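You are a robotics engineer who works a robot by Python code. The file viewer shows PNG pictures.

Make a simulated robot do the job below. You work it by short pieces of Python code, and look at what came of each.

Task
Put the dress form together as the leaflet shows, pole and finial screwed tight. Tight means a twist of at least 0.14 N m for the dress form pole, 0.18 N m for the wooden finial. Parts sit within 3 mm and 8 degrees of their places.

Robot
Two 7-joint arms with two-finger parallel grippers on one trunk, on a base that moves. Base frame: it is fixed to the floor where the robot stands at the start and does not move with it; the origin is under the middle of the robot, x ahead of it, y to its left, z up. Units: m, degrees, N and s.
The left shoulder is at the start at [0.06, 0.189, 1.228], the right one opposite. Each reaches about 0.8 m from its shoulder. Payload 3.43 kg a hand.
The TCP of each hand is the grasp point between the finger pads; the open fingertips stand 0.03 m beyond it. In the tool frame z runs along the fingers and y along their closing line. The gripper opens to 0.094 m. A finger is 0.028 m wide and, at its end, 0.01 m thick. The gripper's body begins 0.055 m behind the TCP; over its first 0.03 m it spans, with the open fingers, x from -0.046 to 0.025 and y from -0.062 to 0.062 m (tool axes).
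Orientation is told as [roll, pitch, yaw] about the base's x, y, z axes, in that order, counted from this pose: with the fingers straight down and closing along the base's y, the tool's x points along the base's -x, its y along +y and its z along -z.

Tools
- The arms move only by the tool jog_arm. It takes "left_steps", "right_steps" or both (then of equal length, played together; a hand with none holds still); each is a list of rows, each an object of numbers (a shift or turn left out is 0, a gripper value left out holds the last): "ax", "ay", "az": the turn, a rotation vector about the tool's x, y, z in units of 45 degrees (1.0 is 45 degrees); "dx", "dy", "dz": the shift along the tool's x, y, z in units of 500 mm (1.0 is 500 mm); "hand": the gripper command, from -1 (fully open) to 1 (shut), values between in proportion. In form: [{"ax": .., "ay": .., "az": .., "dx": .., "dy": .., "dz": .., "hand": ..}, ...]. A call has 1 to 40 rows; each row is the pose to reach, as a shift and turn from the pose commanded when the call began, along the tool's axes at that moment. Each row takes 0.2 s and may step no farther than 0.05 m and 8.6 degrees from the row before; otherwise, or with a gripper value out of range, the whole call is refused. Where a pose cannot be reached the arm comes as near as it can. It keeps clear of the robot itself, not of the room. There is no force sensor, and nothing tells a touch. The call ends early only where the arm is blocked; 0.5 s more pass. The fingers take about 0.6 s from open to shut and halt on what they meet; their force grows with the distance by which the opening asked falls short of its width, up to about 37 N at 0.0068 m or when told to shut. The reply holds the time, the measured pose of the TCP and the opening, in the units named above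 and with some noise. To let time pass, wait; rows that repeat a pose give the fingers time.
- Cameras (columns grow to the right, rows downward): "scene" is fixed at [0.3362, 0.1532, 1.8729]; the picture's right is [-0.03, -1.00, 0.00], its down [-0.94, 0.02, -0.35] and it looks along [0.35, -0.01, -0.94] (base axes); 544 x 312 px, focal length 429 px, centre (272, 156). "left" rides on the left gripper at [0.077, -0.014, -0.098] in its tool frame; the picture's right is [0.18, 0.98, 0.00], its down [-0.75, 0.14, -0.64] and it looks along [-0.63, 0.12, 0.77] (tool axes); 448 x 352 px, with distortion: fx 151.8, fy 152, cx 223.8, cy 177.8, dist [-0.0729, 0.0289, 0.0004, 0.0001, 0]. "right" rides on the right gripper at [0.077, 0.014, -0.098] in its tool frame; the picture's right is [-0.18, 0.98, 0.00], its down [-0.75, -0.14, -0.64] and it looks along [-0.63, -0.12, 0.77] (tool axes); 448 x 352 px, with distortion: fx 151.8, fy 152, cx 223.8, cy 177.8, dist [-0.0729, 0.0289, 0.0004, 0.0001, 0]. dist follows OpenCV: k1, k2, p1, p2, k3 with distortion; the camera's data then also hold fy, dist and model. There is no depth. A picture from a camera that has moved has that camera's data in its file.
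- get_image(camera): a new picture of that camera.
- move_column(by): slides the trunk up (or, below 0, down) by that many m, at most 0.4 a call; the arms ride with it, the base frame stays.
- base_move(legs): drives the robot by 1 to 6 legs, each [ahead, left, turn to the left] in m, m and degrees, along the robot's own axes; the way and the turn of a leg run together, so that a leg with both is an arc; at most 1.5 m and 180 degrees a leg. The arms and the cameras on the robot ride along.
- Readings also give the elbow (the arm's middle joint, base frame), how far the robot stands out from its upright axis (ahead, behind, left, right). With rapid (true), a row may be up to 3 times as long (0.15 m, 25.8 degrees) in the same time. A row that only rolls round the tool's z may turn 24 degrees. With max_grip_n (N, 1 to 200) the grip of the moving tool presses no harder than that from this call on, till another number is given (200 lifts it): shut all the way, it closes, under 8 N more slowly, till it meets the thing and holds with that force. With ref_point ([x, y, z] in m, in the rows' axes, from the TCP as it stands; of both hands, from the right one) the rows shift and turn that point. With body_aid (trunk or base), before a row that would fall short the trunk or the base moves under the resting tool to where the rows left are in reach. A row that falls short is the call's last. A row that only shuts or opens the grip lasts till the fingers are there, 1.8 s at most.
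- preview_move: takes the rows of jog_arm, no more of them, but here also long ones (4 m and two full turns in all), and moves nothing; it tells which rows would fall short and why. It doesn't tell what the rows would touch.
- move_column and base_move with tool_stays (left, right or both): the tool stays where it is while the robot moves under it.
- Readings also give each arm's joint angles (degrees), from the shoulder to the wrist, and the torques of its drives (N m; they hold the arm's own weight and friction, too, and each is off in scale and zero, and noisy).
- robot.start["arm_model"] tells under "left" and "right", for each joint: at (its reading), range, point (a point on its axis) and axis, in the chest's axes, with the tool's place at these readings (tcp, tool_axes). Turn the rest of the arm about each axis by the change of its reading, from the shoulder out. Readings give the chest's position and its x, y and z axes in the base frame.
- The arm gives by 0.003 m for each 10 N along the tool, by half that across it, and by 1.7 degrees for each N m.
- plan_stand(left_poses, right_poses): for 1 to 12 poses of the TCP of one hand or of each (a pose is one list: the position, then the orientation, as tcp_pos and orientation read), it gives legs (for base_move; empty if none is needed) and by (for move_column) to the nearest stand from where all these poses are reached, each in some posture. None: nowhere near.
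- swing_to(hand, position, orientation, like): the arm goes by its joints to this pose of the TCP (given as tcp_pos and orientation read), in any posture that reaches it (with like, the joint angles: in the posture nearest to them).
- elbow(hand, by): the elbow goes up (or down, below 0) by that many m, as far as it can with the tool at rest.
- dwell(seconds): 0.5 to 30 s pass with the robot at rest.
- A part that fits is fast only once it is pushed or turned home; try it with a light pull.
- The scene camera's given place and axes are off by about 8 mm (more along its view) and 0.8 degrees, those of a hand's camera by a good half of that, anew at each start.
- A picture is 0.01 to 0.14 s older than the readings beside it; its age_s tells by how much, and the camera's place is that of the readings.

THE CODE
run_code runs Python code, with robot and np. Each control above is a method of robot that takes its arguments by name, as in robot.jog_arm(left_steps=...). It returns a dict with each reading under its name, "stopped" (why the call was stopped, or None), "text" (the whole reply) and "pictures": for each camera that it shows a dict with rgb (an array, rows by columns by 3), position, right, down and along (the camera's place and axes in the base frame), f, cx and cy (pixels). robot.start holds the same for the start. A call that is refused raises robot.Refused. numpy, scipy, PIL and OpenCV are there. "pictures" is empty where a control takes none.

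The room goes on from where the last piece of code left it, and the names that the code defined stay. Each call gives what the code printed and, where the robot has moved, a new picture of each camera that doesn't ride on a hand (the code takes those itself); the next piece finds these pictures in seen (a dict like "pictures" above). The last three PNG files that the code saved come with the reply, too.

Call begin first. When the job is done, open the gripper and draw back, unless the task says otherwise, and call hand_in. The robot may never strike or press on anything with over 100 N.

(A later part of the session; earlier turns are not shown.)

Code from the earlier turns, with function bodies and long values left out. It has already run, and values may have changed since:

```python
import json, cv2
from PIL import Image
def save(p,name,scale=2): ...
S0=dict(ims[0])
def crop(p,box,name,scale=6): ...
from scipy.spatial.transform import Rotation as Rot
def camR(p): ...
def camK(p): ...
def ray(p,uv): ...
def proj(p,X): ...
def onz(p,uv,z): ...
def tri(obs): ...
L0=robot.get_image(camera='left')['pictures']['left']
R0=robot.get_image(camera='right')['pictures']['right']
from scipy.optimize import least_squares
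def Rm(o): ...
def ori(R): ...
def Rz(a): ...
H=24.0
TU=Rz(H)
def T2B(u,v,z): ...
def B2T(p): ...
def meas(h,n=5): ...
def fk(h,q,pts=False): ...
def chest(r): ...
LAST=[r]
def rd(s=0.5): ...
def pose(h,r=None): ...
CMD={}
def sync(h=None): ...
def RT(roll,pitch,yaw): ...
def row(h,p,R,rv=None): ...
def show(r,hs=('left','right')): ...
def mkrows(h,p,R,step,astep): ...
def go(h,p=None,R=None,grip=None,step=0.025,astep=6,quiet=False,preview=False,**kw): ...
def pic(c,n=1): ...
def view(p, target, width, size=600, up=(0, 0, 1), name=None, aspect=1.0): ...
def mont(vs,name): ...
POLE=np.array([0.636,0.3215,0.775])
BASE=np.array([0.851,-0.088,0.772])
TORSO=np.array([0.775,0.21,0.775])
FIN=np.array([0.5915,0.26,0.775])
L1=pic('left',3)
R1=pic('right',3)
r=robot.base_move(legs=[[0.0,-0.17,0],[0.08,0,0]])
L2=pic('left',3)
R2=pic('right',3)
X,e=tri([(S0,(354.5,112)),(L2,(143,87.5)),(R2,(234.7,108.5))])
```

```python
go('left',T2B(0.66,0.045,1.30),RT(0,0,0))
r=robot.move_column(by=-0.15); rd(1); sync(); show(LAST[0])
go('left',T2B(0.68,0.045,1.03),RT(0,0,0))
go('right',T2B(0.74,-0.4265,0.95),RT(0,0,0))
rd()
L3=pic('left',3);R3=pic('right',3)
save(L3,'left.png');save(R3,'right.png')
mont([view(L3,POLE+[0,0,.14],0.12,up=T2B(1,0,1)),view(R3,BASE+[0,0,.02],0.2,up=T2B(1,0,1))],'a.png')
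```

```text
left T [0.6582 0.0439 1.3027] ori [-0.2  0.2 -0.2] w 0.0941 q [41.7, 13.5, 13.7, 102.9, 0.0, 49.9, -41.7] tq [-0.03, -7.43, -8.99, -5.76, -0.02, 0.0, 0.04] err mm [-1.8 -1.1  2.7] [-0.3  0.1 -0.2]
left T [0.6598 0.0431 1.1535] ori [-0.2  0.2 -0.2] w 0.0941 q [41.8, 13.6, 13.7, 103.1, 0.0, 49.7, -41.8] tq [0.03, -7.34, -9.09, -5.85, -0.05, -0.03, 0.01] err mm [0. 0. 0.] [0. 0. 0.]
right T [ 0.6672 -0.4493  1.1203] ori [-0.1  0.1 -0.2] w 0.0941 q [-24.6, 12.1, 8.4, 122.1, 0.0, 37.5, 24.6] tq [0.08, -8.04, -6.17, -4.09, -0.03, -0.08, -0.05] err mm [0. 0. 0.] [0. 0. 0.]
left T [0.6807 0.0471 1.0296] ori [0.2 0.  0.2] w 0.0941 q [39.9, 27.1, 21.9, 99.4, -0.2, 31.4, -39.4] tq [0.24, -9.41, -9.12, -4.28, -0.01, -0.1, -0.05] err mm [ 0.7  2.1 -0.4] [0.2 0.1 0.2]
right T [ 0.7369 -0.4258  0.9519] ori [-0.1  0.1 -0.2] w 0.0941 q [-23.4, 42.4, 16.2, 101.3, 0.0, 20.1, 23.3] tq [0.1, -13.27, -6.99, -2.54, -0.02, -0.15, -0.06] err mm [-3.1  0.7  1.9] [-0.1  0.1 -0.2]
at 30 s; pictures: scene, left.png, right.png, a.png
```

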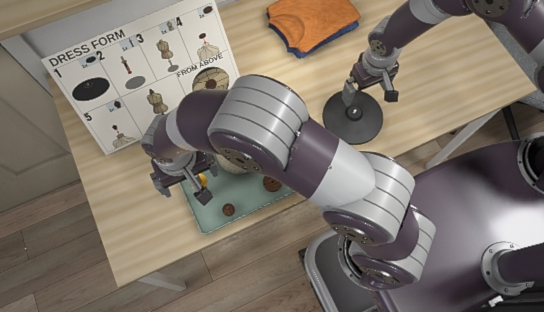

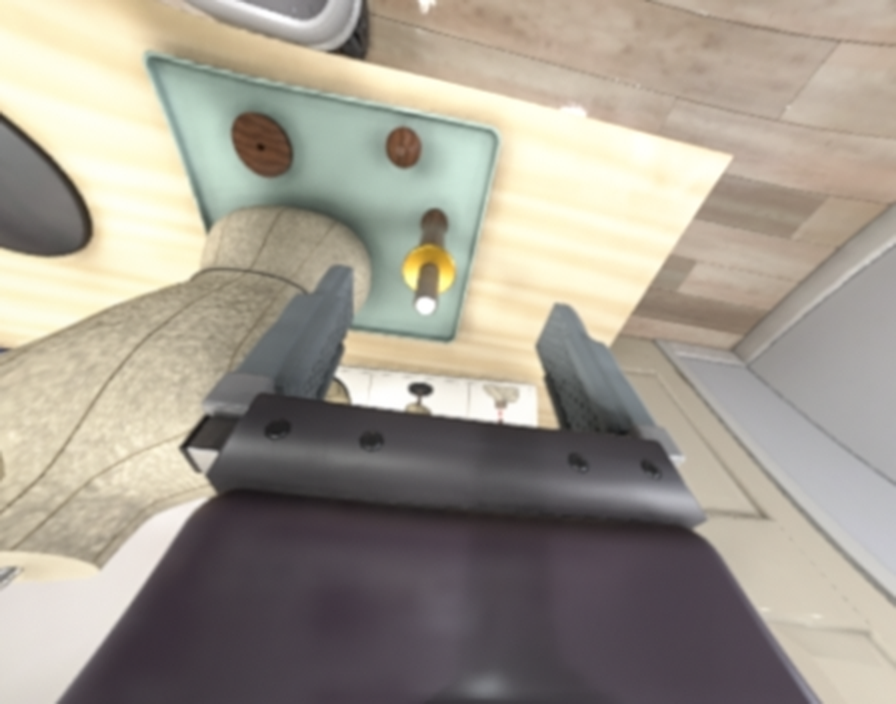

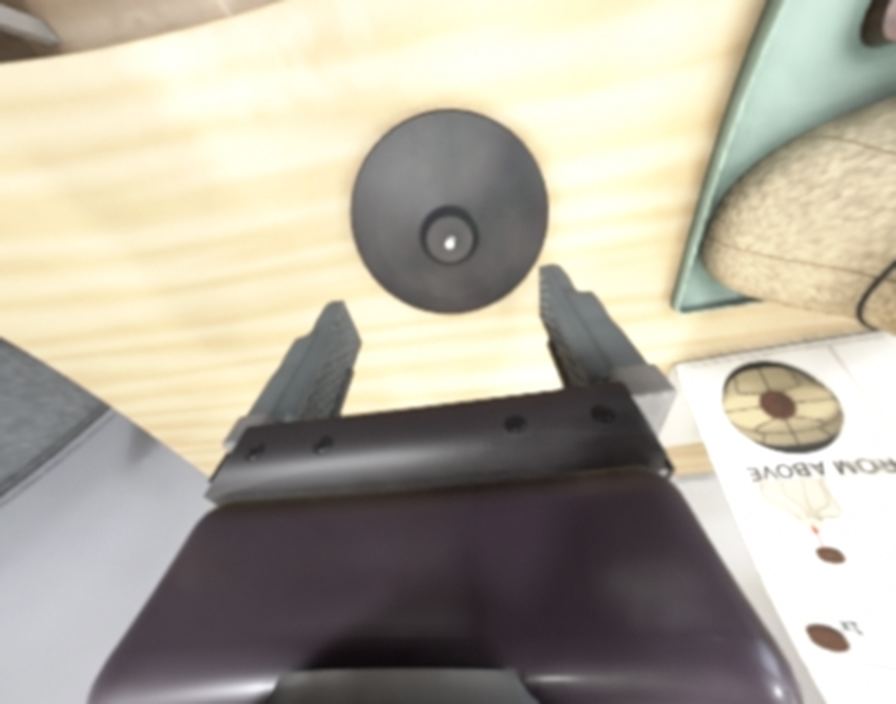

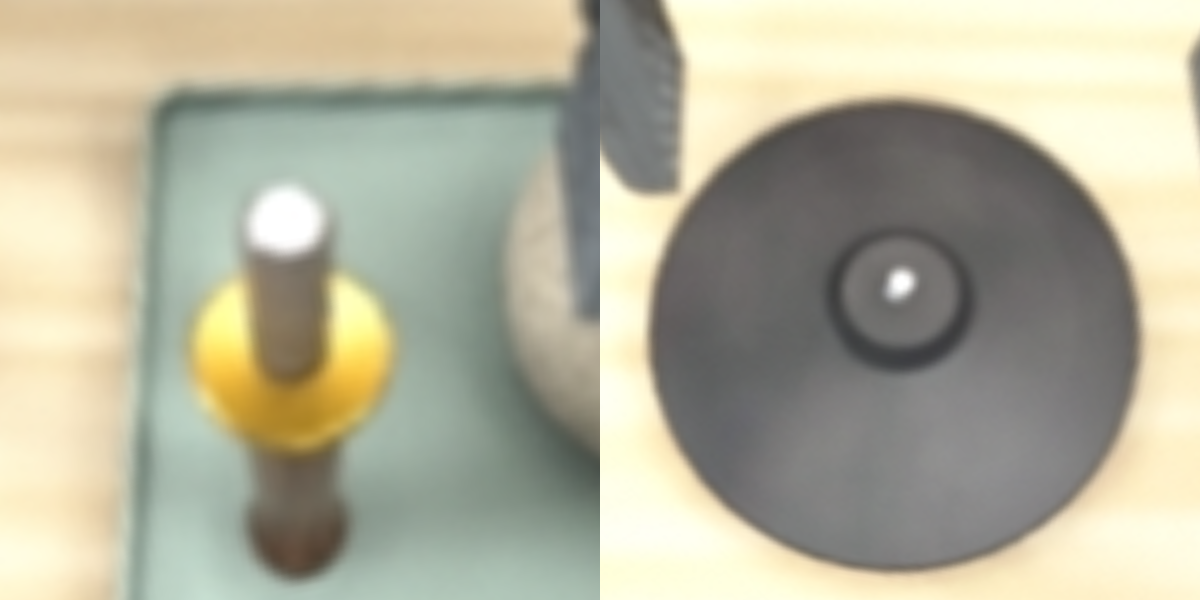

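```python
VR=[R3]
bc=np.array([0.7435,-0.4267])
plan=[(0,0,0.90,0,0,50),(0,0,0.90,0,0,100),(0,0,0.98,0,0,140),(-0.03,0.0,0.92,0,0,70),(0.0,-0.04,0.90,0,0,0),(0,0,0.88,0,0,-50),(0,0,0.92,0,0,-100),(0,0,0.98,0,0,-135),(0.0,0.03,0.92,0,0,-60),(-0.04,0,0.90,0,-25,0),(0.04,0,0.92,0,15,0),(0,-0.04,0.9,22,0,0),(0,0.02,0.93,-15,0,0),(0,0,0.87,0,0,0)]
for du,dv,z,ro,pi,ya in plan:
    r=go('right',T2B(bc[0]+du,bc[1]+dv,z),RT(ro,pi,ya),astep=8)
    if r['stopped']: break
    rd(); VR.append(pic('right',2))
def sheet(vs,name,nc=4,s=1):
    ims=[v['rgb'] for v in vs]
    while len(ims)%nc: ims.append(np.zeros_like(ims[0]))
    im=np.vstack([np.hstack(ims[i:i+nc]) for i in range(0,len(ims),nc)])
    Image.fromarray(im).resize((int(im.shape[1]*s),int(im.shape[0]*s)),Image.LANCZOS).save(name)
sheet(VR,'a.png')
```

```text
right T [ 0.7436 -0.4268  0.9011] ori [ 0.2  0.2 50.1] w 0.0941 q [-23.0, 50.2, 18.3, 95.2, 0.5, 16.5, -27.8] tq [-0.14, -13.69, -6.94, -2.54, -0.14, -0.17, -0.02] err mm [ 0.1 -0.1  1.1] [-0.1  0.2  0.1]
right T [ 0.7435 -0.4272  0.9015] ori [ 0.1  0.2 99.9] w 0.0941 q [-23.0, 49.7, 19.1, 94.8, -0.2, 16.6, -77.0] tq [0.27, -13.06, -7.33, -2.9, -0.02, -0.08, -0.01] err mm [ 0.  -0.5  1.5] [-0.2 -0.  -0.1]
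right T [ 0.7436 -0.4266  0.9818] ori [  0.1   0.1 140.1] w 0.0941 q [-23.1, 37.8, 16.7, 100.7, -0.2, 24.6, -117.0] tq [-0.13, -12.11, -7.74, -3.43, -0.08, -0.01, -0.01] err mm [0.1 0.1 1.8] [-0.1 -0.1  0.1]
right T [ 0.7127 -0.4289  0.9221] ori [ 0.   0.1 69.6] w 0.0941 q [-24.7, 42.3, 22.6, 101.2, 0.2, 13.8, -45.4] tq [-0.17, -12.14, -6.92, -2.66, -0.07, -0.05, -0.05] err mm [-0.8 -2.2  2.1] [-0.1 -0.  -0.4]
right T [ 0.7421 -0.47    0.9012] ori [-0.1 -0.1 -0.3] w 0.0941 q [-17.4, 46.7, 22.8, 96.4, -0.5, 14.1, 18.0] tq [-0.47, -13.24, -6.75, -2.18, -0.13, -0.16, -0.02] err mm [-1.4 -3.3  1.2] [-0.1 -0.1 -0.3]
right T [ 0.7421 -0.4249  0.8822] ori [  0.1   0.2 -50.1] w 0.0941 q [-23.0, 51.3, 22.4, 91.0, 0.6, 15.2, 72.3] tq [0.07, -13.3, -6.93, -2.42, 0.03, -0.18, -0.07] err mm [-1.4  1.8  2.2] [ 0.2  0.1 -0.1]
right T [ 0.7443 -0.4266  0.9217] ori [  -0.2   -0.1 -100.4] w 0.0941 q [-22.9, 45.1, 21.6, 94.3, 0.4, 19.2, 122.6] tq [0.47, -12.6, -7.4, -2.93, -0.04, -0.05, -0.07] err mm [0.8 0.1 1.7] [-0.1  0.2 -0.4]
right T [ 0.7433 -0.4269  0.9815] ori [  -0.1    0.  -135.3] w 0.0941 q [-22.7, 36.1, 19.7, 99.0, 0.4, 25.1, 157.3] tq [-0.02, -12.07, -7.66, -3.57, -0.14, -0.06, -0.08] err mm [-0.2 -0.2  1.5] [ 0.   0.1 -0.3]
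right T [ 0.7412 -0.3977  0.92  ] ori [  0.    0.  -59.8] w 0.0941 q [-26.8, 46.6, 20.4, 92.6, 0.5, 20.4, 85.9] tq [0.28, -13.4, -7.34, -2.91, -0.05, -0.2, -0.04] err mm [-2.3 -1.  -0. ] [0.  0.  0.2]
right T [ 0.7013 -0.4265  0.9007] ori [ -0.2 -25.    0.2] w 0.0941 q [-33.3, 1.8, 93.5, 66.2, -101.4, 13.6, 132.2] tq [-0.36, -8.02, -7.84, -3.09, -0.07, 0.36, -0.08] err mm [-2.2  0.2  0.7] [-0.2 -0.1  0.1]
right T [ 0.7297 -0.4273  0.9095] ori [  0.1 -10.    0. ] w 0.0941 q [-26.1, 42.3, 24.3, 103.4, -78.6, 4.4, 103.9] tq [-0.1, -12.6, -6.7, -2.5, -0.13, 0.01, 0.0] err mm [-53.8  -0.6 -10.5] [ 10.3 -22.8  -0. ]
right T [ 0.7041 -0.4693  0.8743] ori [ 22.3 -25.1  -0.3] w 0.0941 q [-8.2, 20.5, 73.9, 86.3, -35.2, -33.6, 38.3] tq [-0.44, -9.33, -5.96, -1.71, 0.0, -0.84, -0.07] err mm [-39.4  -2.6 -25.7] [ 10.4 -22.8  -0.2]
right T [ 0.6915 -0.4088  0.9002] ori [-15.1 -25.   -0.1] w 0.0941 q [-44.7, 38.4, 36.2, 100.5, 85.5, -28.2, -38.8] tq [0.25, -11.87, -6.35, -1.99, -0.12, -0.73, -0.04] err mm [-52.   -2.1 -29.8] [ 10.1 -22.9  -0.1]
right T [ 0.7171 -0.4278  0.8469] ori [ -0.2 -24.7   0.2] w 0.0941 q [-31.4, 31.5, 64.1, 80.4, 36.4, -21.6, -5.9] tq [0.13, -10.69, -6.43, -2.18, 0.02, -0.52, -0.06] err mm [-26.4  -1.1 -23.1] [  9.9 -22.6   0.2]
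at 62 s; pictures: scene, a.png
```

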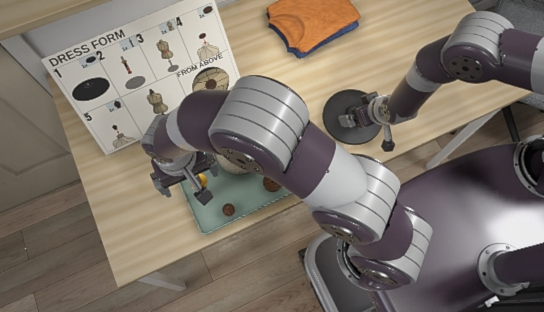

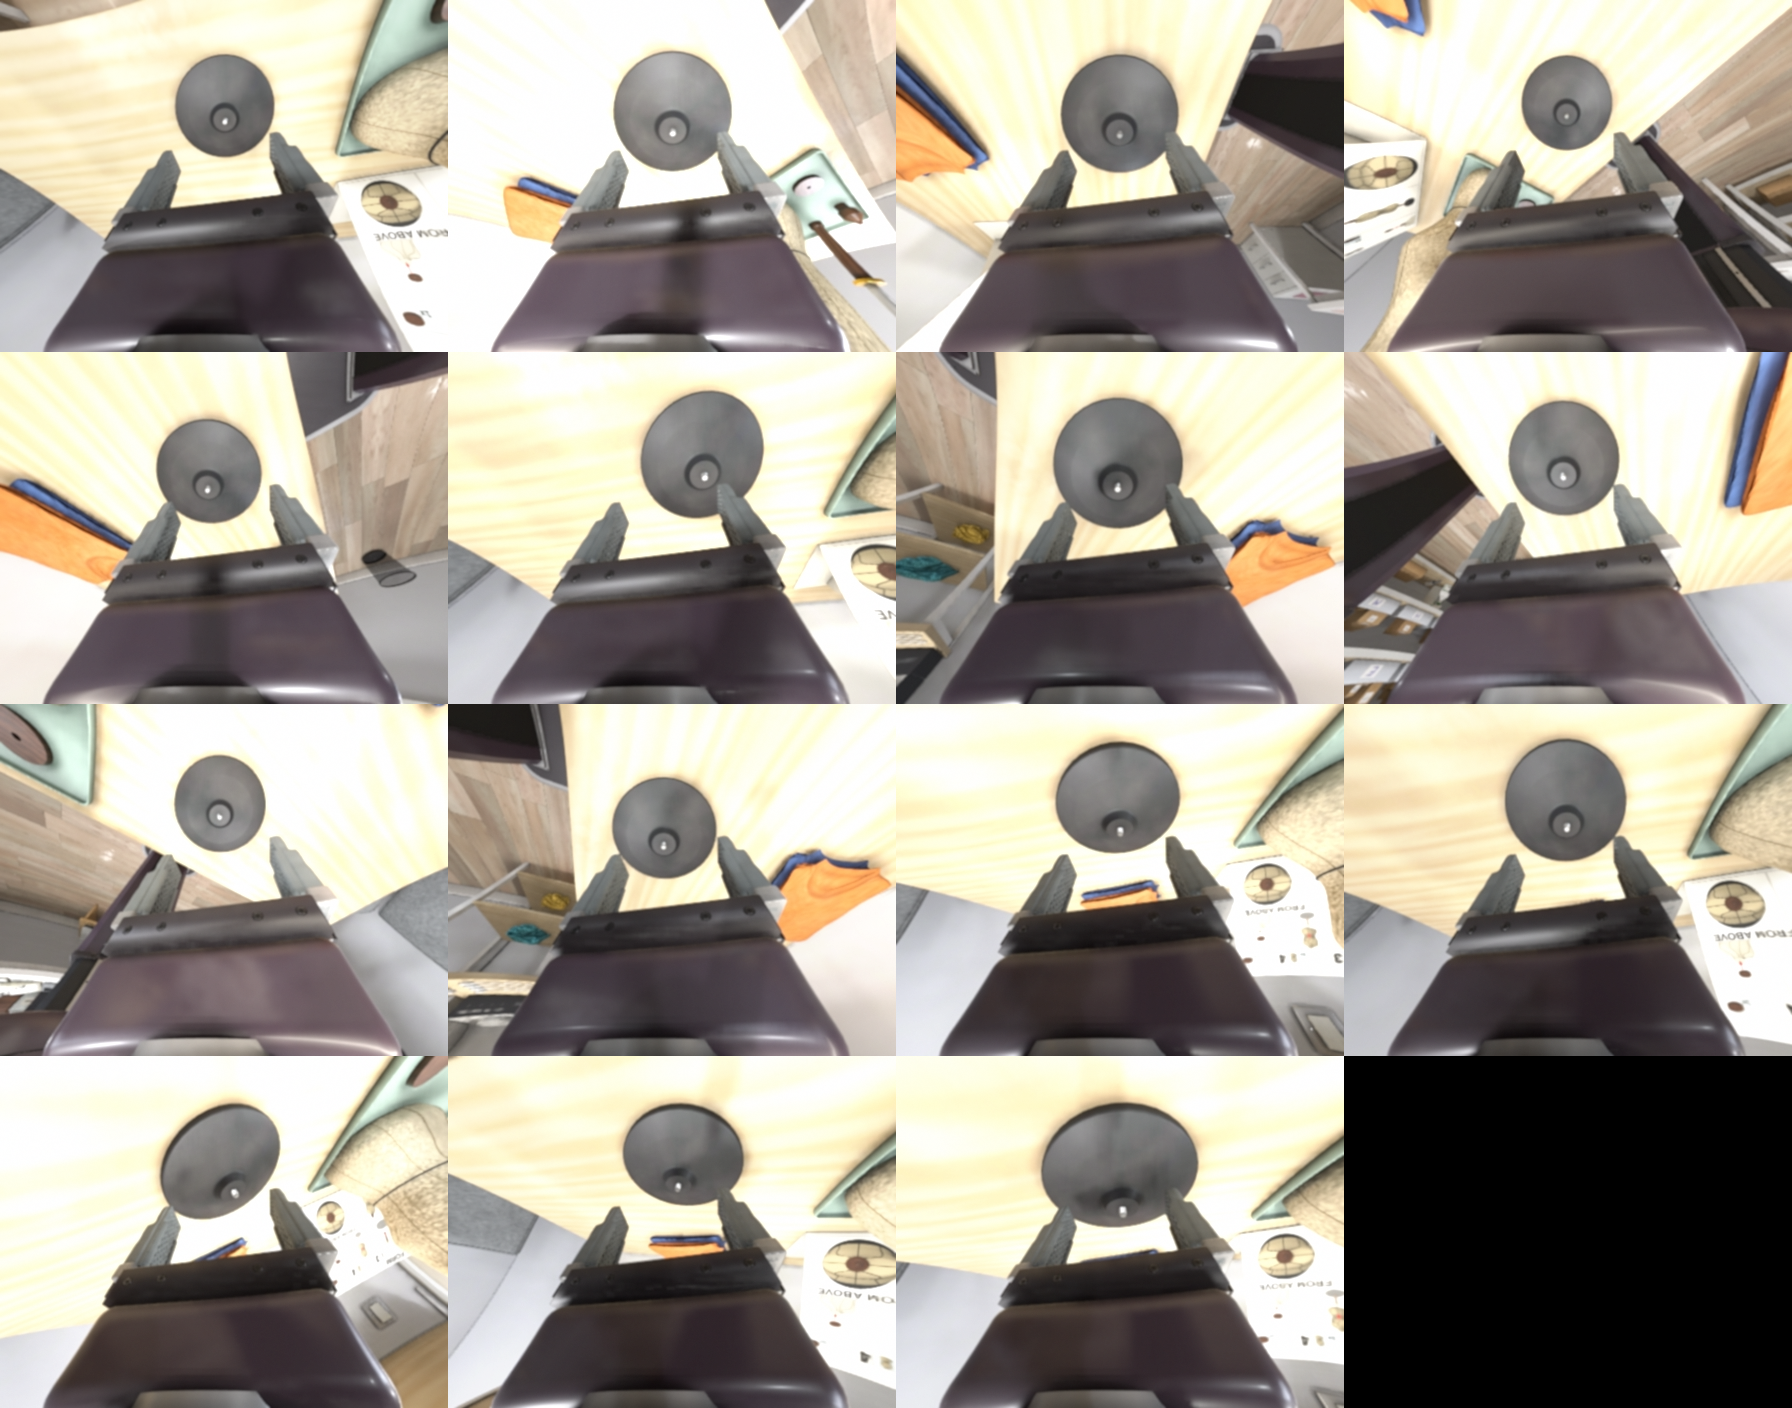

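```python
class Short(Exception): pass
def check(h,r,tol=0.008,atol=2.5):
    p,R=pose(h,r)
    e=np.linalg.norm(p-CMD[h][0]); a=np.degrees(Rot.from_matrix(R@CMD[h][1].T).magnitude())
    first=r['text'].split('\nt:')[0] if not r['text'].startswith('t:') else ''
    extra=[l for l in r['text'].split('\n') if l.split(':')[0] not in r]
    if extra: print('EXTRA',extra)
    if r['stopped'] or e>tol or a>atol:
        print(r['text']); show(r,[h]); sync(h); raise Short(f'{h} e={e:.4f} a={a:.1f} {r["stopped"]}')
def send(h,rows,p,R,quiet=False,tol=0.008,atol=2.5,**kw):
    r=robot.jog_arm(**{h+'_steps':rows},**kw); LAST[0]=r; CMD[h]=(p,R)
    check(h,r,tol,atol)
    if not quiet: show(r,[h])
    return r
def go(h,p=None,R=None,grip=None,step=0.025,astep=6,quiet=False,preview=False,**kw):
    p=CMD[h][0] if p is None else np.array(p,float); R=CMD[h][1] if R is None else R
    rows=mkrows(h,p,R,step,astep)
    if preview:
        r=robot.preview_move(**{h+'_steps':[rows[-1]] if len(rows)>40 else rows}); print(r['text']); return r
    if len(rows)>40:
        p0,R0=CMD[h]; rv=Rot.from_matrix(R0.T@R).as_rotvec()
        go(h,(p0+p)/2,R0@Rot.from_rotvec(rv/2).as_matrix(),grip,step,astep,True,**kw)
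        return go(h,p,R,grip,step,astep,quiet,**kw)
    if grip is not None:
        for x in rows: x['hand']=float(grip)
    return send(h,rows,p,R,quiet,**kw)
sync('right')
go('right',CMD['right'][0]+[0,0,0.10])
r=go('right',T2B(0.7435,-0.4267,0.97),RT(0,0,0),preview=True); print(r.keys())
```

```text
right T [ 0.7175 -0.4281  0.9461] ori [  0.  -24.9   0.2] w 0.0941 q [-31.1, 17.3, 51.1, 101.1, 48.1, -16.7, -18.6] tq [0.07, -9.49, -7.16, -2.79, -0.05, -0.67, -0.08] err mm [ 0.4 -0.1 -0.7] [ 0.1 -0.1  0. ]
right hand would fall short: row 4, 5 (row 4: joint 5 at its end (1 is at the shoulder); short by 0.003 m and 2.0 degrees; another posture of the arm reaches the last pose; with body_aid the robot looks for a place from which the rows are in reach)
dict_keys(['stopped', 'text', 'right hand would fall short', 'pictures'])
at 64 s; pictures: scene
```

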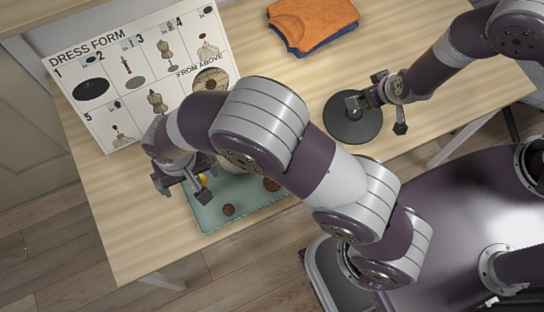

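```python
def swing(h,p,R,like=None):
    kw={} if like is None else dict(like=[float(x) for x in like])
    r=robot.swing_to(hand=h,position=[float(x) for x in p],orientation=[float(x) for x in ori(R)],**kw); LAST[0]=r
    if r['stopped']: print(r['text'])
    sync(h); show(LAST[0],[h]); return r
go('right',CMD['right'][0]+[0,0,0.06])
swing('right',T2B(0.72,-0.46,1.02),RT(0,0,0),[-20,30,16,104,0,30,20])

# --- calibration tools
MOUNT={'left':np.zeros(6),'right':np.zeros(6),'scene':np.zeros(6)}
def corr(p,m=None):
    # corrected camera; m = shift (tool-independent: camera axes, m) and rotation (camera axes, deg)
    if 'raw' in p: p=p['raw']
    m=MOUNT[p['cam']] if m is None else m
    R=camR(p); q=dict(p); q['raw']=p
    q['position']=np.array(p['position'])+R@m[:3]
    R2=R@Rot.from_rotvec(m[3:],degrees=True).as_matrix()
    q['right'],q['down'],q['along']=R2.T
    return q
def rays(p,uv):
    K,d=camK(p)
    x=cv2.undistortPointsIter(np.array(uv,float).reshape(-1,1,2),K,d,None,None,(cv2.TERM_CRITERIA_COUNT|cv2.TERM_CRITERIA_EPS,50,1e-10))[:,0]
    v=np.c_[x,np.ones(len(x))]; return v/np.linalg.norm(v,axis=1)[:,None]
from scipy.ndimage import map_coordinates
def edges(p,pts,nrm,w=4,sign=1,chan=None,ming=8):
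    g=p['rgb'].astype(float); g=g.mean(2) if chan is None else g@np.array(chan,float)
    s=np.arange(-w,w+.01,.25); out=[];idx=[]
    for i,(q,n) in enumerate(zip(pts,nrm)):
        xy=q+s[:,None]*n
        if xy.min()<1 or xy[:,0].max()>g.shape[1]-2 or xy[:,1].max()>g.shape[0]-2: continue
        pr=map_coordinates(g,[xy[:,1],xy[:,0]],order=1)
        gr=np.gradient(pr,.25); gr=np.convolve(gr,np.ones(5)/5,'same'); gr=gr*sign if sign else np.abs(gr)
        k=np.argmax(gr)
        if gr[k]<ming or k<3 or k>len(s)-4: continue
        lo=max(0,k-6);hi=min(len(s),k+7); ww=np.clip(gr[lo:hi]-gr[k]*.4,0,None)
        out.append(q+n*(ww@s[lo:hi])/ww.sum()); idx.append(i)
    return np.array(out).reshape(-1,2),idx
def circ(c,r,n=72):
    a=np.linspace(0,2*np.pi,n,endpoint=False); return np.array(c)+r*np.c_[np.cos(a),np.sin(a),0*a]
def circ_edges(p,c,r,n=72,**kw):
    a=proj(p,circ(c,r,n)); t=np.roll(a,-1,0)-np.roll(a,1,0); nr=np.c_[t[:,1],-t[:,0]]; nr/=np.linalg.norm(nr,axis=1)[:,None]
    if ((a-a.mean(0))*nr).sum()<0: nr=-nr
    return edges(p,a,nr,**kw)
def sil_res(p,vc,c,prof):
    # signed distance (px-ish) of rays to vertical solid of revolution; prof: list of (z,r)
    v=vc@camR(p).T; o=np.array(p['position']); best=None
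    prof=np.array(prof)
    t=(prof[:,0][None]-o[2])/v[:,2:3]
    X=o[None,None,:2]+t[...,None]*v[:,None,:2]-np.array(c[:2])
    rr=np.linalg.norm(X,axis=2); nh=X/rr[...,None]
    dot=(nh*v[:,None,:2]).sum(2)
    scale=np.abs(v[:,2:3])/np.sqrt(v[:,2:3]**2+dot**2)
    return ((rr-prof[:,1])*scale/np.abs(t)*p['f']).min(1)
def fingermask(p,uv):
    g=p['rgb'].astype(float).mean(2); return np.ones(len(uv),bool)
BASE=T2B(0.7435,-0.4267,0.772)
def base_obs(p,c,r):
    e,idx=circ_edges(p,c,r,w=6,ming=25)
    g=p['rgb'].astype(float).mean(2); cc=proj(p,c)[0]; n=e-cc; n/=np.linalg.norm(n,axis=1)[:,None]
    o=e+3*n; i=e-3*n
    ok=(map_coordinates(g,[o[:,1],o[:,0]],order=1)>190)
    return e[ok]
OB=[(p,rays(p,base_obs(p,BASE+[0,0,.004],0.083))) for p in VR]
print([len(o[1]) for o in OB])
def f(x):
    m=x[:6]; c=x[6:8]; prof=[(x[8],x[10]),(x[8]+x[9],x[10])]
    res=[sil_res(corr(p,m),vc,c,prof)-x[11] for p,vc in OB]
    return np.concatenate(res+[m[:3]/0.004*.3,m[3:]/.5*.3,[x[11]]])
x0=np.r_[np.zeros(6),BASE[:2],0.772,0.006,0.083,0]
s=least_squares(f,x0,loss='soft_l1',f_scale=.3,x_scale=[.001]*3+[.1]*3+[.001]*5+[.1])
print(s.x,np.std(s.fun),np.median(abs(s.fun)),B2T([*s.x[6:8],0]))
k=0
for p,vc in OB: print(np.round(np.sqrt(np.mean(s.fun[k:k+len(vc)]**2)),2),end=' ');k+=len(vc)
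print(np.sqrt(np.diag(np.linalg.inv(s.jac.T@s.jac)))*.3)
```

```text
right T [ 0.718  -0.428   1.0075] ori [ -0.  -24.8   0.3] w 0.0941 q [-31.4, 16.2, 32.8, 116.0, 62.3, -14.1, -33.1] tq [-0.16, -8.83, -6.71, -3.15, -0.1, -0.63, -0.05] err mm [ 0.9 -0.1  0.7] [0.1 0.  0.1]
right T [ 0.72   -0.4604  1.0205] ori [ 0.1  0.1 -0.2] w 0.0941 q [-19.4, 26.1, 16.3, 109.9, 0.4, 27.7, 19.0] tq [-0.04, -10.88, -7.07, -3.45, -0.03, -0.1, -0.05] err mm [0. 0. 0.] [0. 0. 0.]
[72, 67, 67, 72, 68, 51, 40, 53, 69, 50, 71, 70, 64, 64, 53]
[ 0.0026  0.0052 -0.0081  0.0255 -0.1502  0.3425  0.8477 -0.0865  0.7801  0.0107  0.0857 -0.6013] 0.32044415050338826 0.18024611817113853 [ 0.7392 -0.4239  0.    ]
0.3 0.62 0.22 0.16 0.16 0.19 0.22 0.15 0.18 0.17 0.46 0.32 0.48 0.26 0.36 [0.0003 0.0003 0.0005 0.0619 0.082  0.0789 0.     0.     0.0003 0.0004 0.0003 0.1246]
at 67 s; pictures: scene
```

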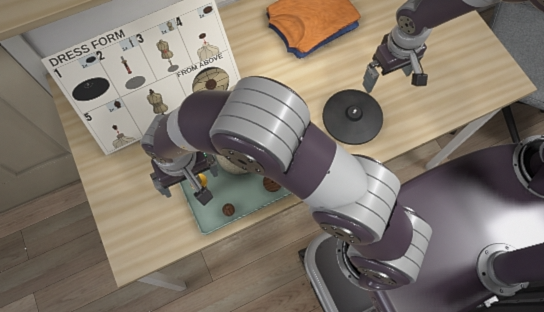

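```python
MOUNT['right']=s.x[:6].copy()
BASE=np.array([*s.x[6:8],0.780])
go('right',T2B(0.66,-0.70,1.03),RT(0,0,0))
go('left',T2B(0.62,0.02,1.10))
r=robot.move_column(by=0.09); rd(1); sync(); show(LAST[0])
VL=[L3]
go('left',T2B(0.66,-0.15,1.20)); rd(); Lt=pic('left',3)
go('left',T2B(0.68,-0.42,1.16)); rd(); VL.append(pic('left',2))
r=robot.move_column(by=-0.09); rd(1); sync(); show(LAST[0])
save(Lt,'left.png')
```

```text
right T [ 0.6624 -0.6988  1.0304] ori [-0.1 -0.1  0.3] w 0.0941 q [22.9, 16.5, 20.1, 120.6, 0.1, 22.5, -23.5] tq [-0.29, -8.6, -6.28, -3.33, -0.09, -0.13, -0.05] err mm [2.4 1.2 0.4] [-0.1 -0.1  0.3]
left T [0.6198 0.0224 1.0995] ori [ 0.2 -0.1  0.1] w 0.0941 q [43.6, 15.3, 7.0, 120.5, -0.1, 36.9, -43.2] tq [-0.05, -6.64, -7.86, -5.12, -0.07, -0.04, 0.07] err mm [-0.2  2.4 -0.5] [ 0.2 -0.   0.1]
left T [0.6209 0.0228 1.1895] ori [ 0.3 -0.1  0.1] w 0.0941 q [43.6, 15.6, 6.8, 120.6, -0.1, 36.6, -43.1] tq [0.16, -6.86, -7.68, -4.91, -0.03, -0.04, 0.0] err mm [0. 0. 0.] [0. 0. 0.]
right T [ 0.6616 -0.6996  1.1206] ori [-0.2 -0.1  0.3] w 0.0941 q [22.9, 16.6, 20.3, 120.5, -0.2, 22.4, -23.3] tq [-0.04, -8.94, -6.3, -3.09, -0.05, -0.05, -0.04] err mm [0. 0. 0.] [0. 0. 0.]
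left T [ 0.6593 -0.1522  1.1992] ori [ 0.4 -0.1  0.1] w 0.0941 q [10.4, 6.7, 8.7, 129.1, -0.6, 35.3, -9.6] tq [0.42, -5.12, -6.95, -5.21, 0.03, -0.01, -0.01] err mm [-0.7 -2.2 -0.8] [0.1 0.  0. ]
left T [ 0.6809 -0.4207  1.1599] ori [ 0.5 -0.1  0.2] w 0.0941 q [-36.3, 23.8, 9.6, 110.0, -0.6, 36.6, 37.2] tq [-0.56, -8.51, -8.56, -4.93, 0.1, -0.07, 0.02] err mm [ 0.9 -0.7 -0.1] [0.2 0.1 0.1]
left T [ 0.6816 -0.4221  1.0696] ori [ 0.3 -0.2  0.1] w 0.0941 q [-36.3, 24.4, 8.9, 110.4, -0.6, 36.2, 37.1] tq [0.12, -8.25, -8.74, -4.79, 0.0, -0.02, 0.01] err mm [0. 0. 0.] [0. 0. 0.]
right T [ 0.6612 -0.7013  1.0305] ori [-0.1 -0.1  0.3] w 0.0941 q [22.9, 16.0, 21.8, 119.7, -0.2, 22.2, -23.3] tq [0.03, -8.74, -6.38, -3.06, -0.05, -0.09, -0.05] err mm [0. 0. 0.] [0. 0. 0.]
at 83 s; pictures: scene, left.png
```

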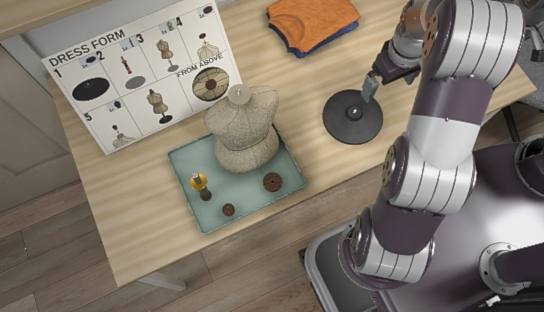

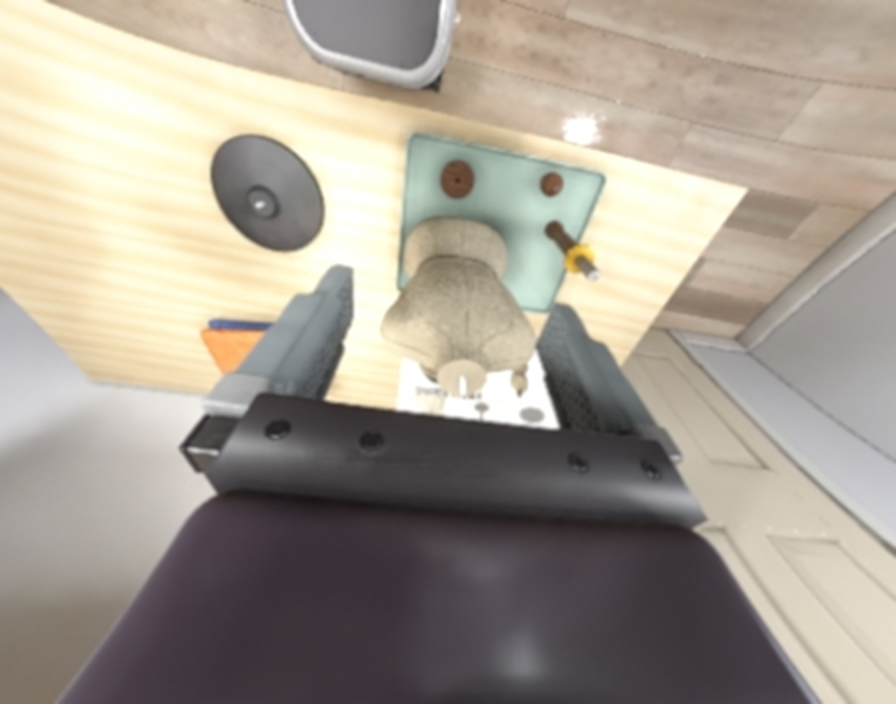

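```python
bc=B2T(BASE)[:2]
plan=[(0,0,0.97,0,0,0),(0,0,0.90,0,0,0),(0,0,0.92,0,0,60),(0,0,0.98,0,0,120),(-0.03,0.0,0.92,0,0,70),(0.0,0.04,0.90,0,0,0),(0,0,0.90,0,0,-60),(0,0,0.92,0,0,-120),(0,0,0.98,0,0,-175),(0.0,0.03,0.93,0,0,-80),(0,0,0.93,0,0,0),(-0.05,-0.03,0.92,15,-15,0),(-0.07,-0.04,0.90,25,-22,0),(0,0,0.93,0,0,0),(0.02,0.02,0.93,-12,10,0),(0,0,0.96,0,0,0)]
for du,dv,z,ro,pi,ya in plan:
    r=go('left',T2B(bc[0]+du,bc[1]+dv,z),RT(ro,pi,ya),astep=8)
    rd(); VL.append(pic('left',2))
sheet(VL[1:],'a.png')
```

```text
left T [ 0.7391 -0.4232  0.9695] ori [ 0.3 -0.2  0.1] w 0.0941 q [-31.6, 42.7, 12.0, 96.6, -0.7, 28.7, 32.6] tq [0.22, -10.19, -9.28, -4.28, 0.0, -0.08, -0.01] err mm [-0.2  0.7 -0.5] [ 0.4 -0.1  0.1]
left T [ 0.7382 -0.4231  0.8997] ori [-0.2  0.   0. ] w 0.0941 q [-31.5, 51.8, 15.0, 91.6, 0.2, 21.4, 31.6] tq [-0.19, -10.73, -9.28, -3.64, 0.0, 0.04, 0.03] err mm [-1.   0.7 -0.3] [-0.2 -0.1  0. ]
left T [ 0.7387 -0.423   0.9196] ori [ 0.1 -0.2 60.2] w 0.0941 q [-31.6, 48.6, 15.3, 92.4, -0.3, 23.7, 92.4] tq [0.16, -10.7, -9.51, -3.71, 0.04, 0.02, -0.02] err mm [-0.5  0.8 -0.4] [0.2 0.1 0.2]
left T [ 0.7382 -0.4226  0.9817] ori [  0.   -0.1 120.1] w 0.0941 q [-31.5, 40.0, 13.8, 95.8, -0.1, 30.4, 152.0] tq [0.79, -10.39, -9.2, -4.21, -0.12, -0.1, -0.02] err mm [-1.   1.2  1.7] [0.1 0.1 0.1]
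left T [ 0.7068 -0.4219  0.9205] ori [-0.2 -0.2 69.7] w 0.0941 q [-34.0, 44.1, 19.4, 97.0, -0.7, 19.3, 104.7] tq [-0.01, -10.4, -9.01, -3.13, -0.01, 0.02, -0.01] err mm [-2.4  2.   0.5] [ 0.2 -0.2 -0.3]
left T [ 0.7382 -0.3839  0.9014] ori [ 0.  -0.1 -0. ] w 0.0941 q [-26.6, 47.9, 19.2, 94.0, 0.1, 18.8, 26.7] tq [-0.38, -9.99, -9.17, -3.36, -0.07, 0.06, 0.03] err mm [-1.1 -0.1  1.4] [ 0.  -0.1 -0. ]
left T [ 0.7376 -0.422   0.9018] ori [  0.    0.  -60.1] w 0.0941 q [-31.6, 50.3, 18.1, 89.3, -0.1, 22.2, -28.2] tq [-0.12, -10.59, -9.58, -3.95, 0.04, 0.02, 0.04] err mm [-1.6  1.8  1.8] [ 0.   0.  -0.1]
left T [ 0.7381 -0.4233  0.9206] ori [   0.1    0.1 -120. ] w 0.0941 q [-31.5, 47.5, 17.5, 91.2, -0.2, 23.7, -88.1] tq [0.36, -10.85, -9.47, -3.41, 0.0, 0.01, 0.04] err mm [-1.1  0.5  0.6] [ 0.1 -0.1 -0. ]
left T [ 0.7365 -0.4247  0.9793] ori [  -0.2    0.2 -175.3] w 0.0941 q [-31.7, 39.2, 15.8, 94.7, -0.5, 30.1, -142.9] tq [0.19, -9.72, -9.85, -4.7, -0.01, 0.02, 0.04] err mm [-2.7 -0.8 -0.7] [ 0.3 -0.1 -0.3]
left T [ 0.7377 -0.3921  0.9309] ori [  0.    0.1 -79.8] w 0.0941 q [-28.0, 43.2, 20.4, 93.8, -0.2, 22.6, -51.4] tq [0.31, -10.57, -8.83, -3.23, -0.02, -0.05, 0.01] err mm [-1.5  1.8  0.9] [0.1 0.1 0.2]
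left T [ 0.7385 -0.4228  0.931 ] ori [0.  0.3 0.3] w 0.0941 q [-31.4, 44.9, 19.8, 89.9, 0.4, 25.6, 31.7] tq [0.49, -10.28, -9.78, -4.12, 0.06, 0.07, -0.01] err mm [-0.7  1.   1. ] [-0.1  0.3  0.3]
left T [ 0.6891 -0.4523  0.9204] ori [ 14.8 -15.    0.1] w 0.0941 q [-49.6, 41.5, 30.3, 87.6, -44.9, 30.4, 92.9] tq [0.5, -10.04, -9.51, -3.15, -0.12, 0.19, -0.03] err mm [-0.1  1.6  0.4] [-0.2 -0.1  0. ]
left T [ 0.6697 -0.4625  0.9002] ori [ 25.1 -22.3   0.1] w 0.0941 q [-57.8, 48.7, 31.4, 79.9, -48.8, 43.3, 106.1] tq [0.37, -10.72, -8.56, -2.9, -0.32, 0.49, -0.03] err mm [0.5 1.4 0.2] [ 0.2 -0.2  0.1]
left T [ 0.737  -0.4239  0.9305] ori [-0.1  0.   0.3] w 0.0941 q [-31.5, 45.4, 18.6, 91.0, 0.2, 24.9, 31.8] tq [-0.16, -10.32, -9.16, -4.2, -0.11, 0.02, 0.04] err mm [-2.2 -0.1  0.5] [-0.1 -0.   0.3]
left T [ 0.7592 -0.4017  0.9311] ori [-11.8  10.    0.1] w 0.0941 q [-20.9, 49.2, 17.6, 84.9, 25.4, 36.0, 0.7] tq [-0.5, -11.31, -9.47, -3.73, 0.15, 0.11, 0.03] err mm [0.  2.1 1.1] [0.2 0.1 0.1]
left T [ 0.7383 -0.4221  0.9606] ori [-0.  -0.2  0.1] w 0.0941 q [-31.6, 41.5, 17.1, 93.5, -0.3, 27.8, 32.1] tq [0.55, -9.96, -9.8, -4.44, 0.08, 0.05, -0.03] err mm [-1.   1.8  0.6] [ 0.1 -0.2  0.1]
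at 120 s; pictures: scene, a.png
```

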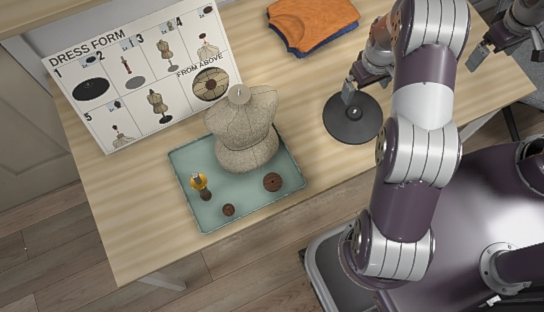

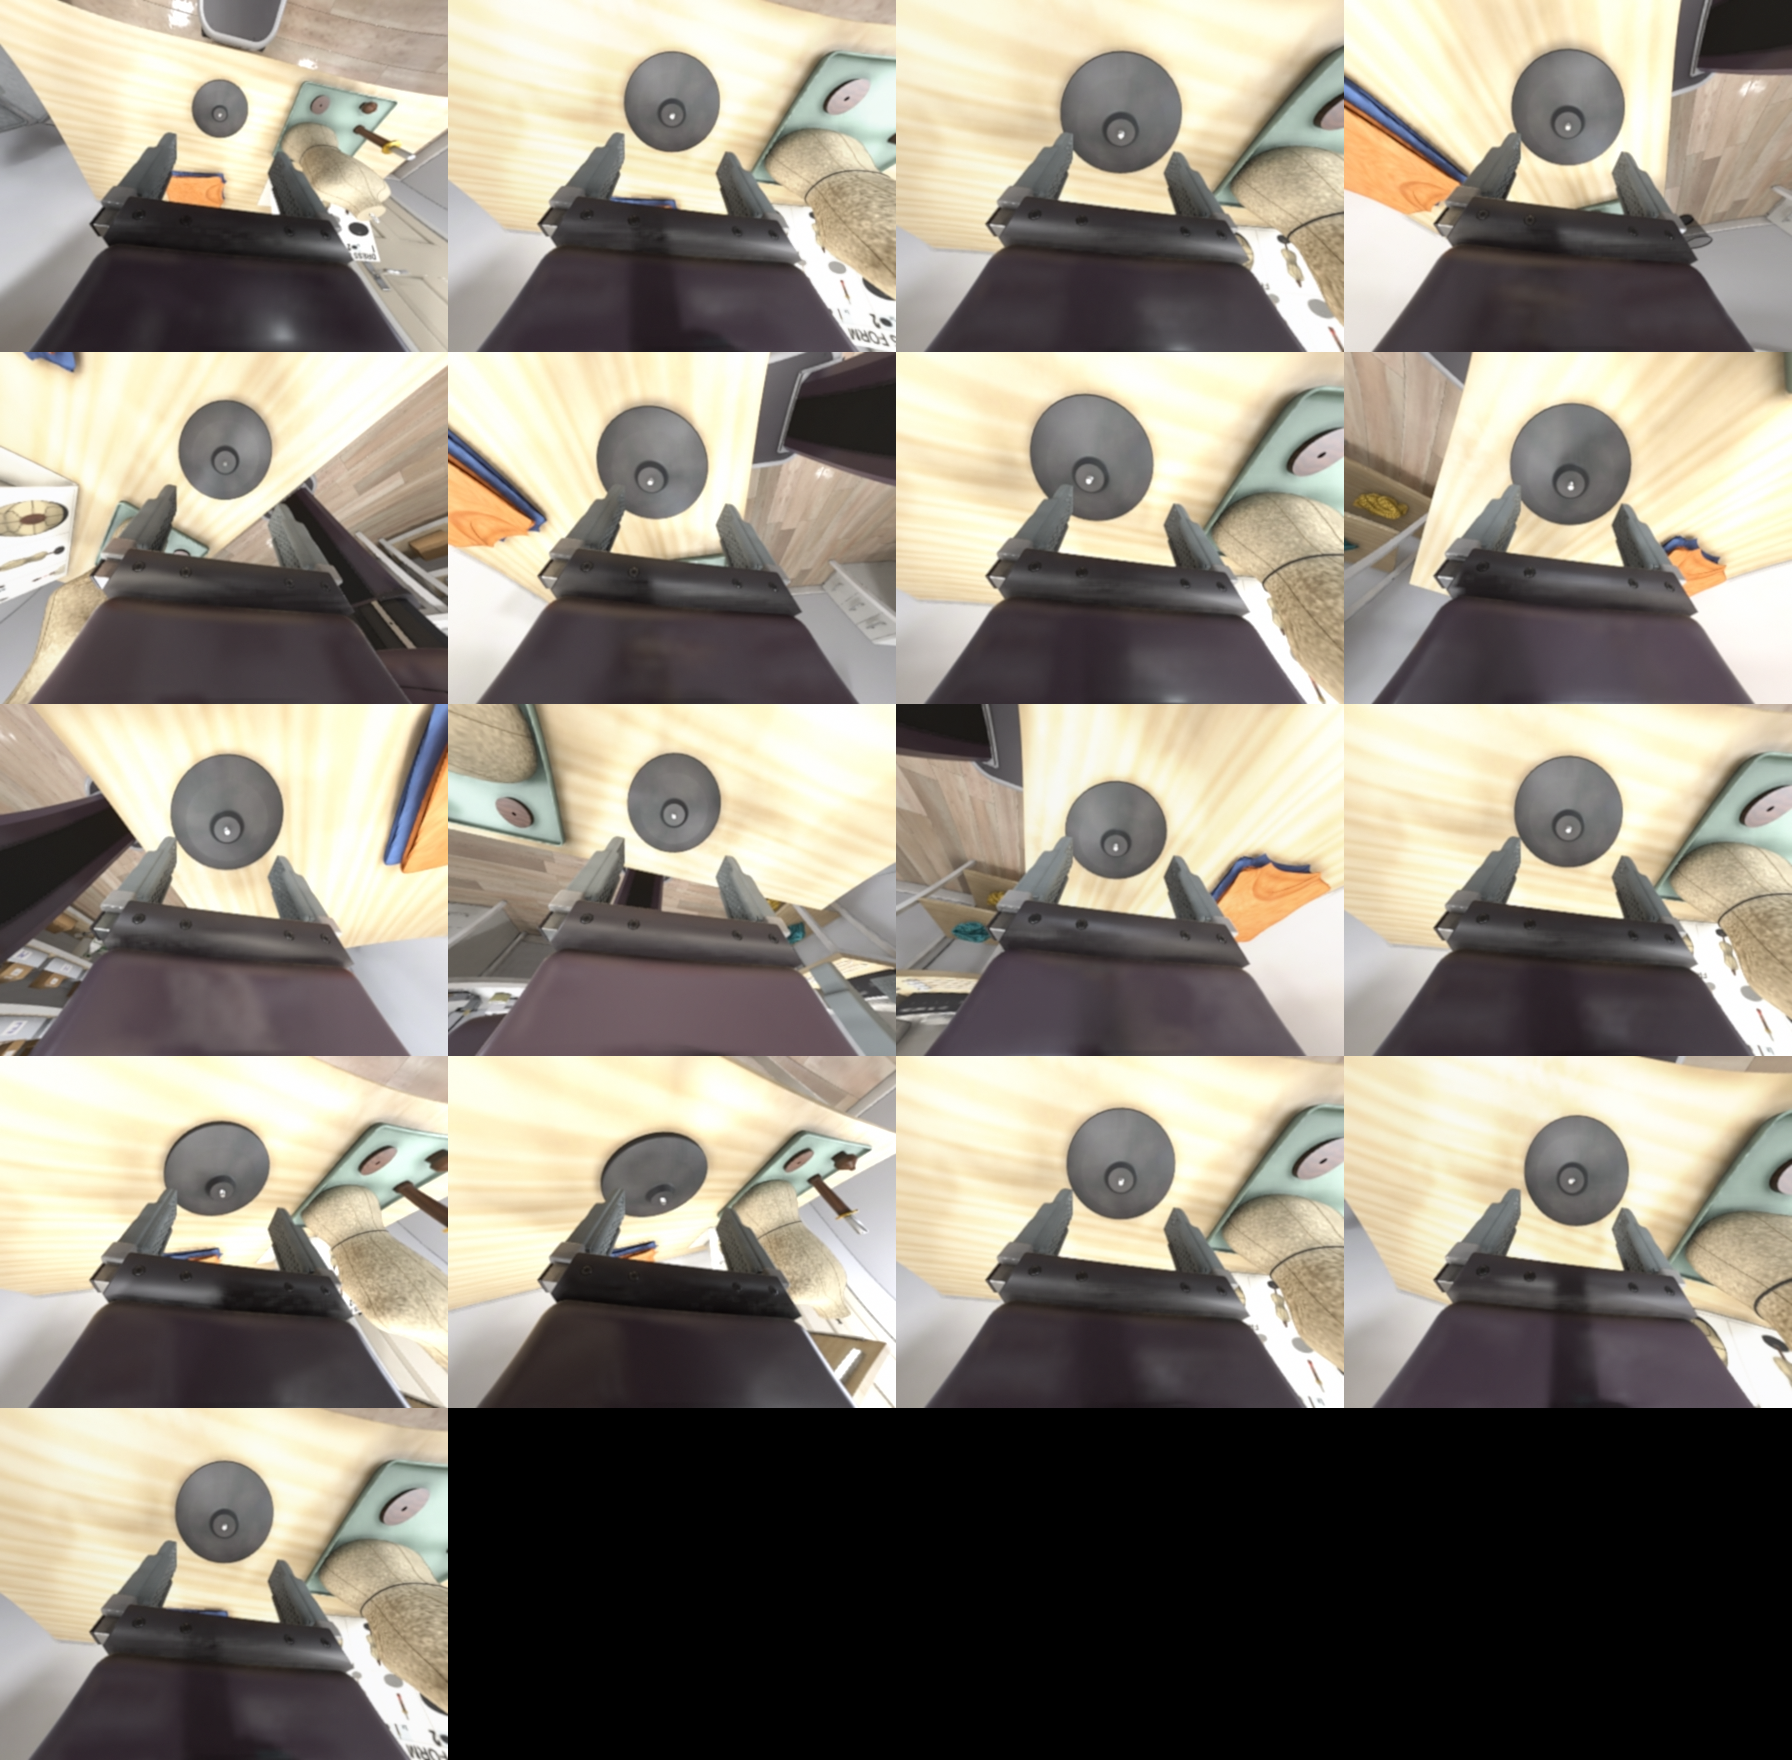

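```python
def calib(V,h,c0):
    for it in range(2):
        OB=[(p,rays(p,base_obs(corr(p),c0+[0,0,.006],0.085))) for p in V]
        def f(x):
            m=x[:6]; c=x[6:8]; prof=[(x[8],x[10]),(x[8]+x[9],x[10])]
            res=[sil_res(corr(p,m),vc,c,prof)-x[11] for p,vc in OB]
            return np.concatenate(res+[m[:3]/0.004*.3,m[3:]/.5*.3,[x[11]]])
        x0=np.r_[MOUNT[h],c0[:2],0.78,0.01,0.085,0]
        s=least_squares(f,x0,loss='soft_l1',f_scale=.3,x_scale=[.001]*3+[.1]*3+[.001]*5+[.1])
        MOUNT[h]=s.x[:6].copy()
    print(h,s.x,np.std(s.fun),np.median(abs(s.fun)),B2T([*s.x[6:8],0]))
    k=0
    for p,vc in OB: print(np.round(np.sqrt(np.mean(s.fun[k:k+len(vc)]**2)),2),end=' ');k+=len(vc)
    print(); print(np.sqrt(np.diag(np.linalg.inv(s.jac.T@s.jac)))*.3)
    return s
sl=calib(VL[1:]+[Lt],'left',BASE); sr=calib(VR,'right',BASE)
```

```text
left [-0.0018  0.0028 -0.0011  0.1203  0.1326 -0.3256  0.8485 -0.0858  0.7829  0.0084  0.0842 -0.0422] 0.30383045189087854 0.17166291423854543 [ 0.7403 -0.4235  0.    ]
0.12 0.53 0.53 0.1 0.22 0.34 0.21 0.32 0.48 0.22 0.34 0.35 0.15 0.21 0.4 0.14 0.11 0.07 
[0.0002 0.0003 0.0004 0.0384 0.0369 0.0459 0.     0.     0.0002 0.0003 0.0002 0.061 ]
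right [ 0.0028  0.0056 -0.0081  0.1    -0.1771  0.3387  0.8477 -0.0865  0.7805  0.0105  0.0858 -0.6794] 0.31477930753321487 0.17165059852995268 [ 0.7392 -0.4238  0.    ]
0.3 0.66 0.23 0.17 0.15 0.16 0.18 0.14 0.17 0.16 0.47 0.32 0.47 0.25 0.35 
[0.0003 0.0003 0.0004 0.0567 0.0706 0.0688 0.     0.     0.0003 0.0004 0.0003 0.12  ]
at 120 s; pictures: none, as the robot has not moved
```

```python
BASE=T2B(0.7400,-0.4236,0.782)
def ortho(p,c,z0,z1,w,name=None,ppm=3000,grid=0.01,lab=True):
    # resample on the vertical plane through c that faces the camera
    p=corr(p); o=np.array(p['position']); d=np.array(c[:2])-o[:2]; d/=np.linalg.norm(d); rt=np.array([d[1],-d[0],0])
    W=int(w*ppm);Hh=int((z1-z0)*ppm)
    uu,vv=np.meshgrid((np.arange(W)-W/2)/ppm,z1-np.arange(Hh)/ppm)
    X=np.array([c[0],c[1],0])+uu[...,None]*rt+vv[...,None]*np.array([0,0,1.])
    uv=proj(p,X.reshape(-1,3)).reshape(Hh,W,2).astype(np.float32)
    im=cv2.remap(p['rgb'],uv[...,0],uv[...,1],cv2.INTER_CUBIC)
    for z in np.arange(np.ceil(z0/grid)*grid,z1,grid):
        y=int(round((z1-z)*ppm)); cv2.line(im,(0,y),(12,y),(255,0,0),1); cv2.line(im,(W//2-3,y),(W//2+3,y),(255,0,0),1)
        if lab: cv2.putText(im,'%.0f'%(z*1000),(13,y+4),cv2.FONT_HERSHEY_SIMPLEX,.35,(255,0,0),1)
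    for x in np.arange(-np.floor(w/2/grid),np.floor(w/2/grid)+1)*grid:
        xx=int(round(W/2+x*ppm)); cv2.line(im,(xx,Hh-10),(xx,Hh),(255,0,0),1); cv2.line(im,(xx,0),(xx,10),(255,0,0),1)
    cv2.putText(im,'dir %.0f el %.0f'%(np.degrees(np.arctan2(d[1],d[0]))-H,np.degrees(np.arctan2(o[2]-(z0+z1)/2,np.linalg.norm(np.array(c[:2])-o[:2])))),(40,22),cv2.FONT_HERSHEY_SIMPLEX,.4,(0,0,255),1)
    if name: Image.fromarray(im).save(name)
    return im
mont([ortho(p,POLE,0.76,0.98,0.09,ppm=3500) for p in [VL[13],VL[14],VR[1],Lt,R0]],'a.png')
mont([ortho(p,FIN,0.76,0.85,0.07,ppm=4500) for p in [VL[13],VL[14],VR[1],Lt,R0]],'b.png')
mont([ortho(p,BASE,0.77,0.85,0.08,ppm=4500) for p in [VL[14],VR[14],VR[13],VR[10]]],'c.png')
```

```text
Traceback (most recent call last):
  File "code18", line 19, in <module>
    mont([ortho(p,POLE,0.76,0.98,0.09,ppm=3500) for p in [VL[13],VL[14],VR[1],Lt,R0]],'a.png')
          ~~~~~^^^^^^^^^^^^^^^^^^^^^^^^^^^^^^^^
  File "code18", line 5, in ortho
    p=corr(p); o=np.array(p['position']); d=np.array(c[:2])-o[:2]; d/=np.linalg.norm(d); rt=np.array([d[1],-d[0],0])
  File "code14", line 15, in corr
    m=MOUNT[p['cam']] if m is None else m
            ~^^^^^^^
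KeyError: 'cam'
at 120 s; pictures: none, as the robot has not moved
```

```python
R0['cam']='right';L0['cam']='left';S0['cam']='scene'
mont([ortho(p,POLE,0.76,0.98,0.09,ppm=3500) for p in [VL[13],VL[14],VR[1],Lt,R0]],'a.png')
mont([ortho(p,FIN,0.76,0.85,0.07,ppm=4500) for p in [VL[13],VL[14],VR[1],Lt,R0]],'b.png')
mont([ortho(p,BASE,0.77,0.85,0.08,ppm=4500) for p in [VL[14],VR[14],VR[13],VR[10]]],'c.png')
```

```text
at 120 s; pictures: a.png, b.png, c.png
```

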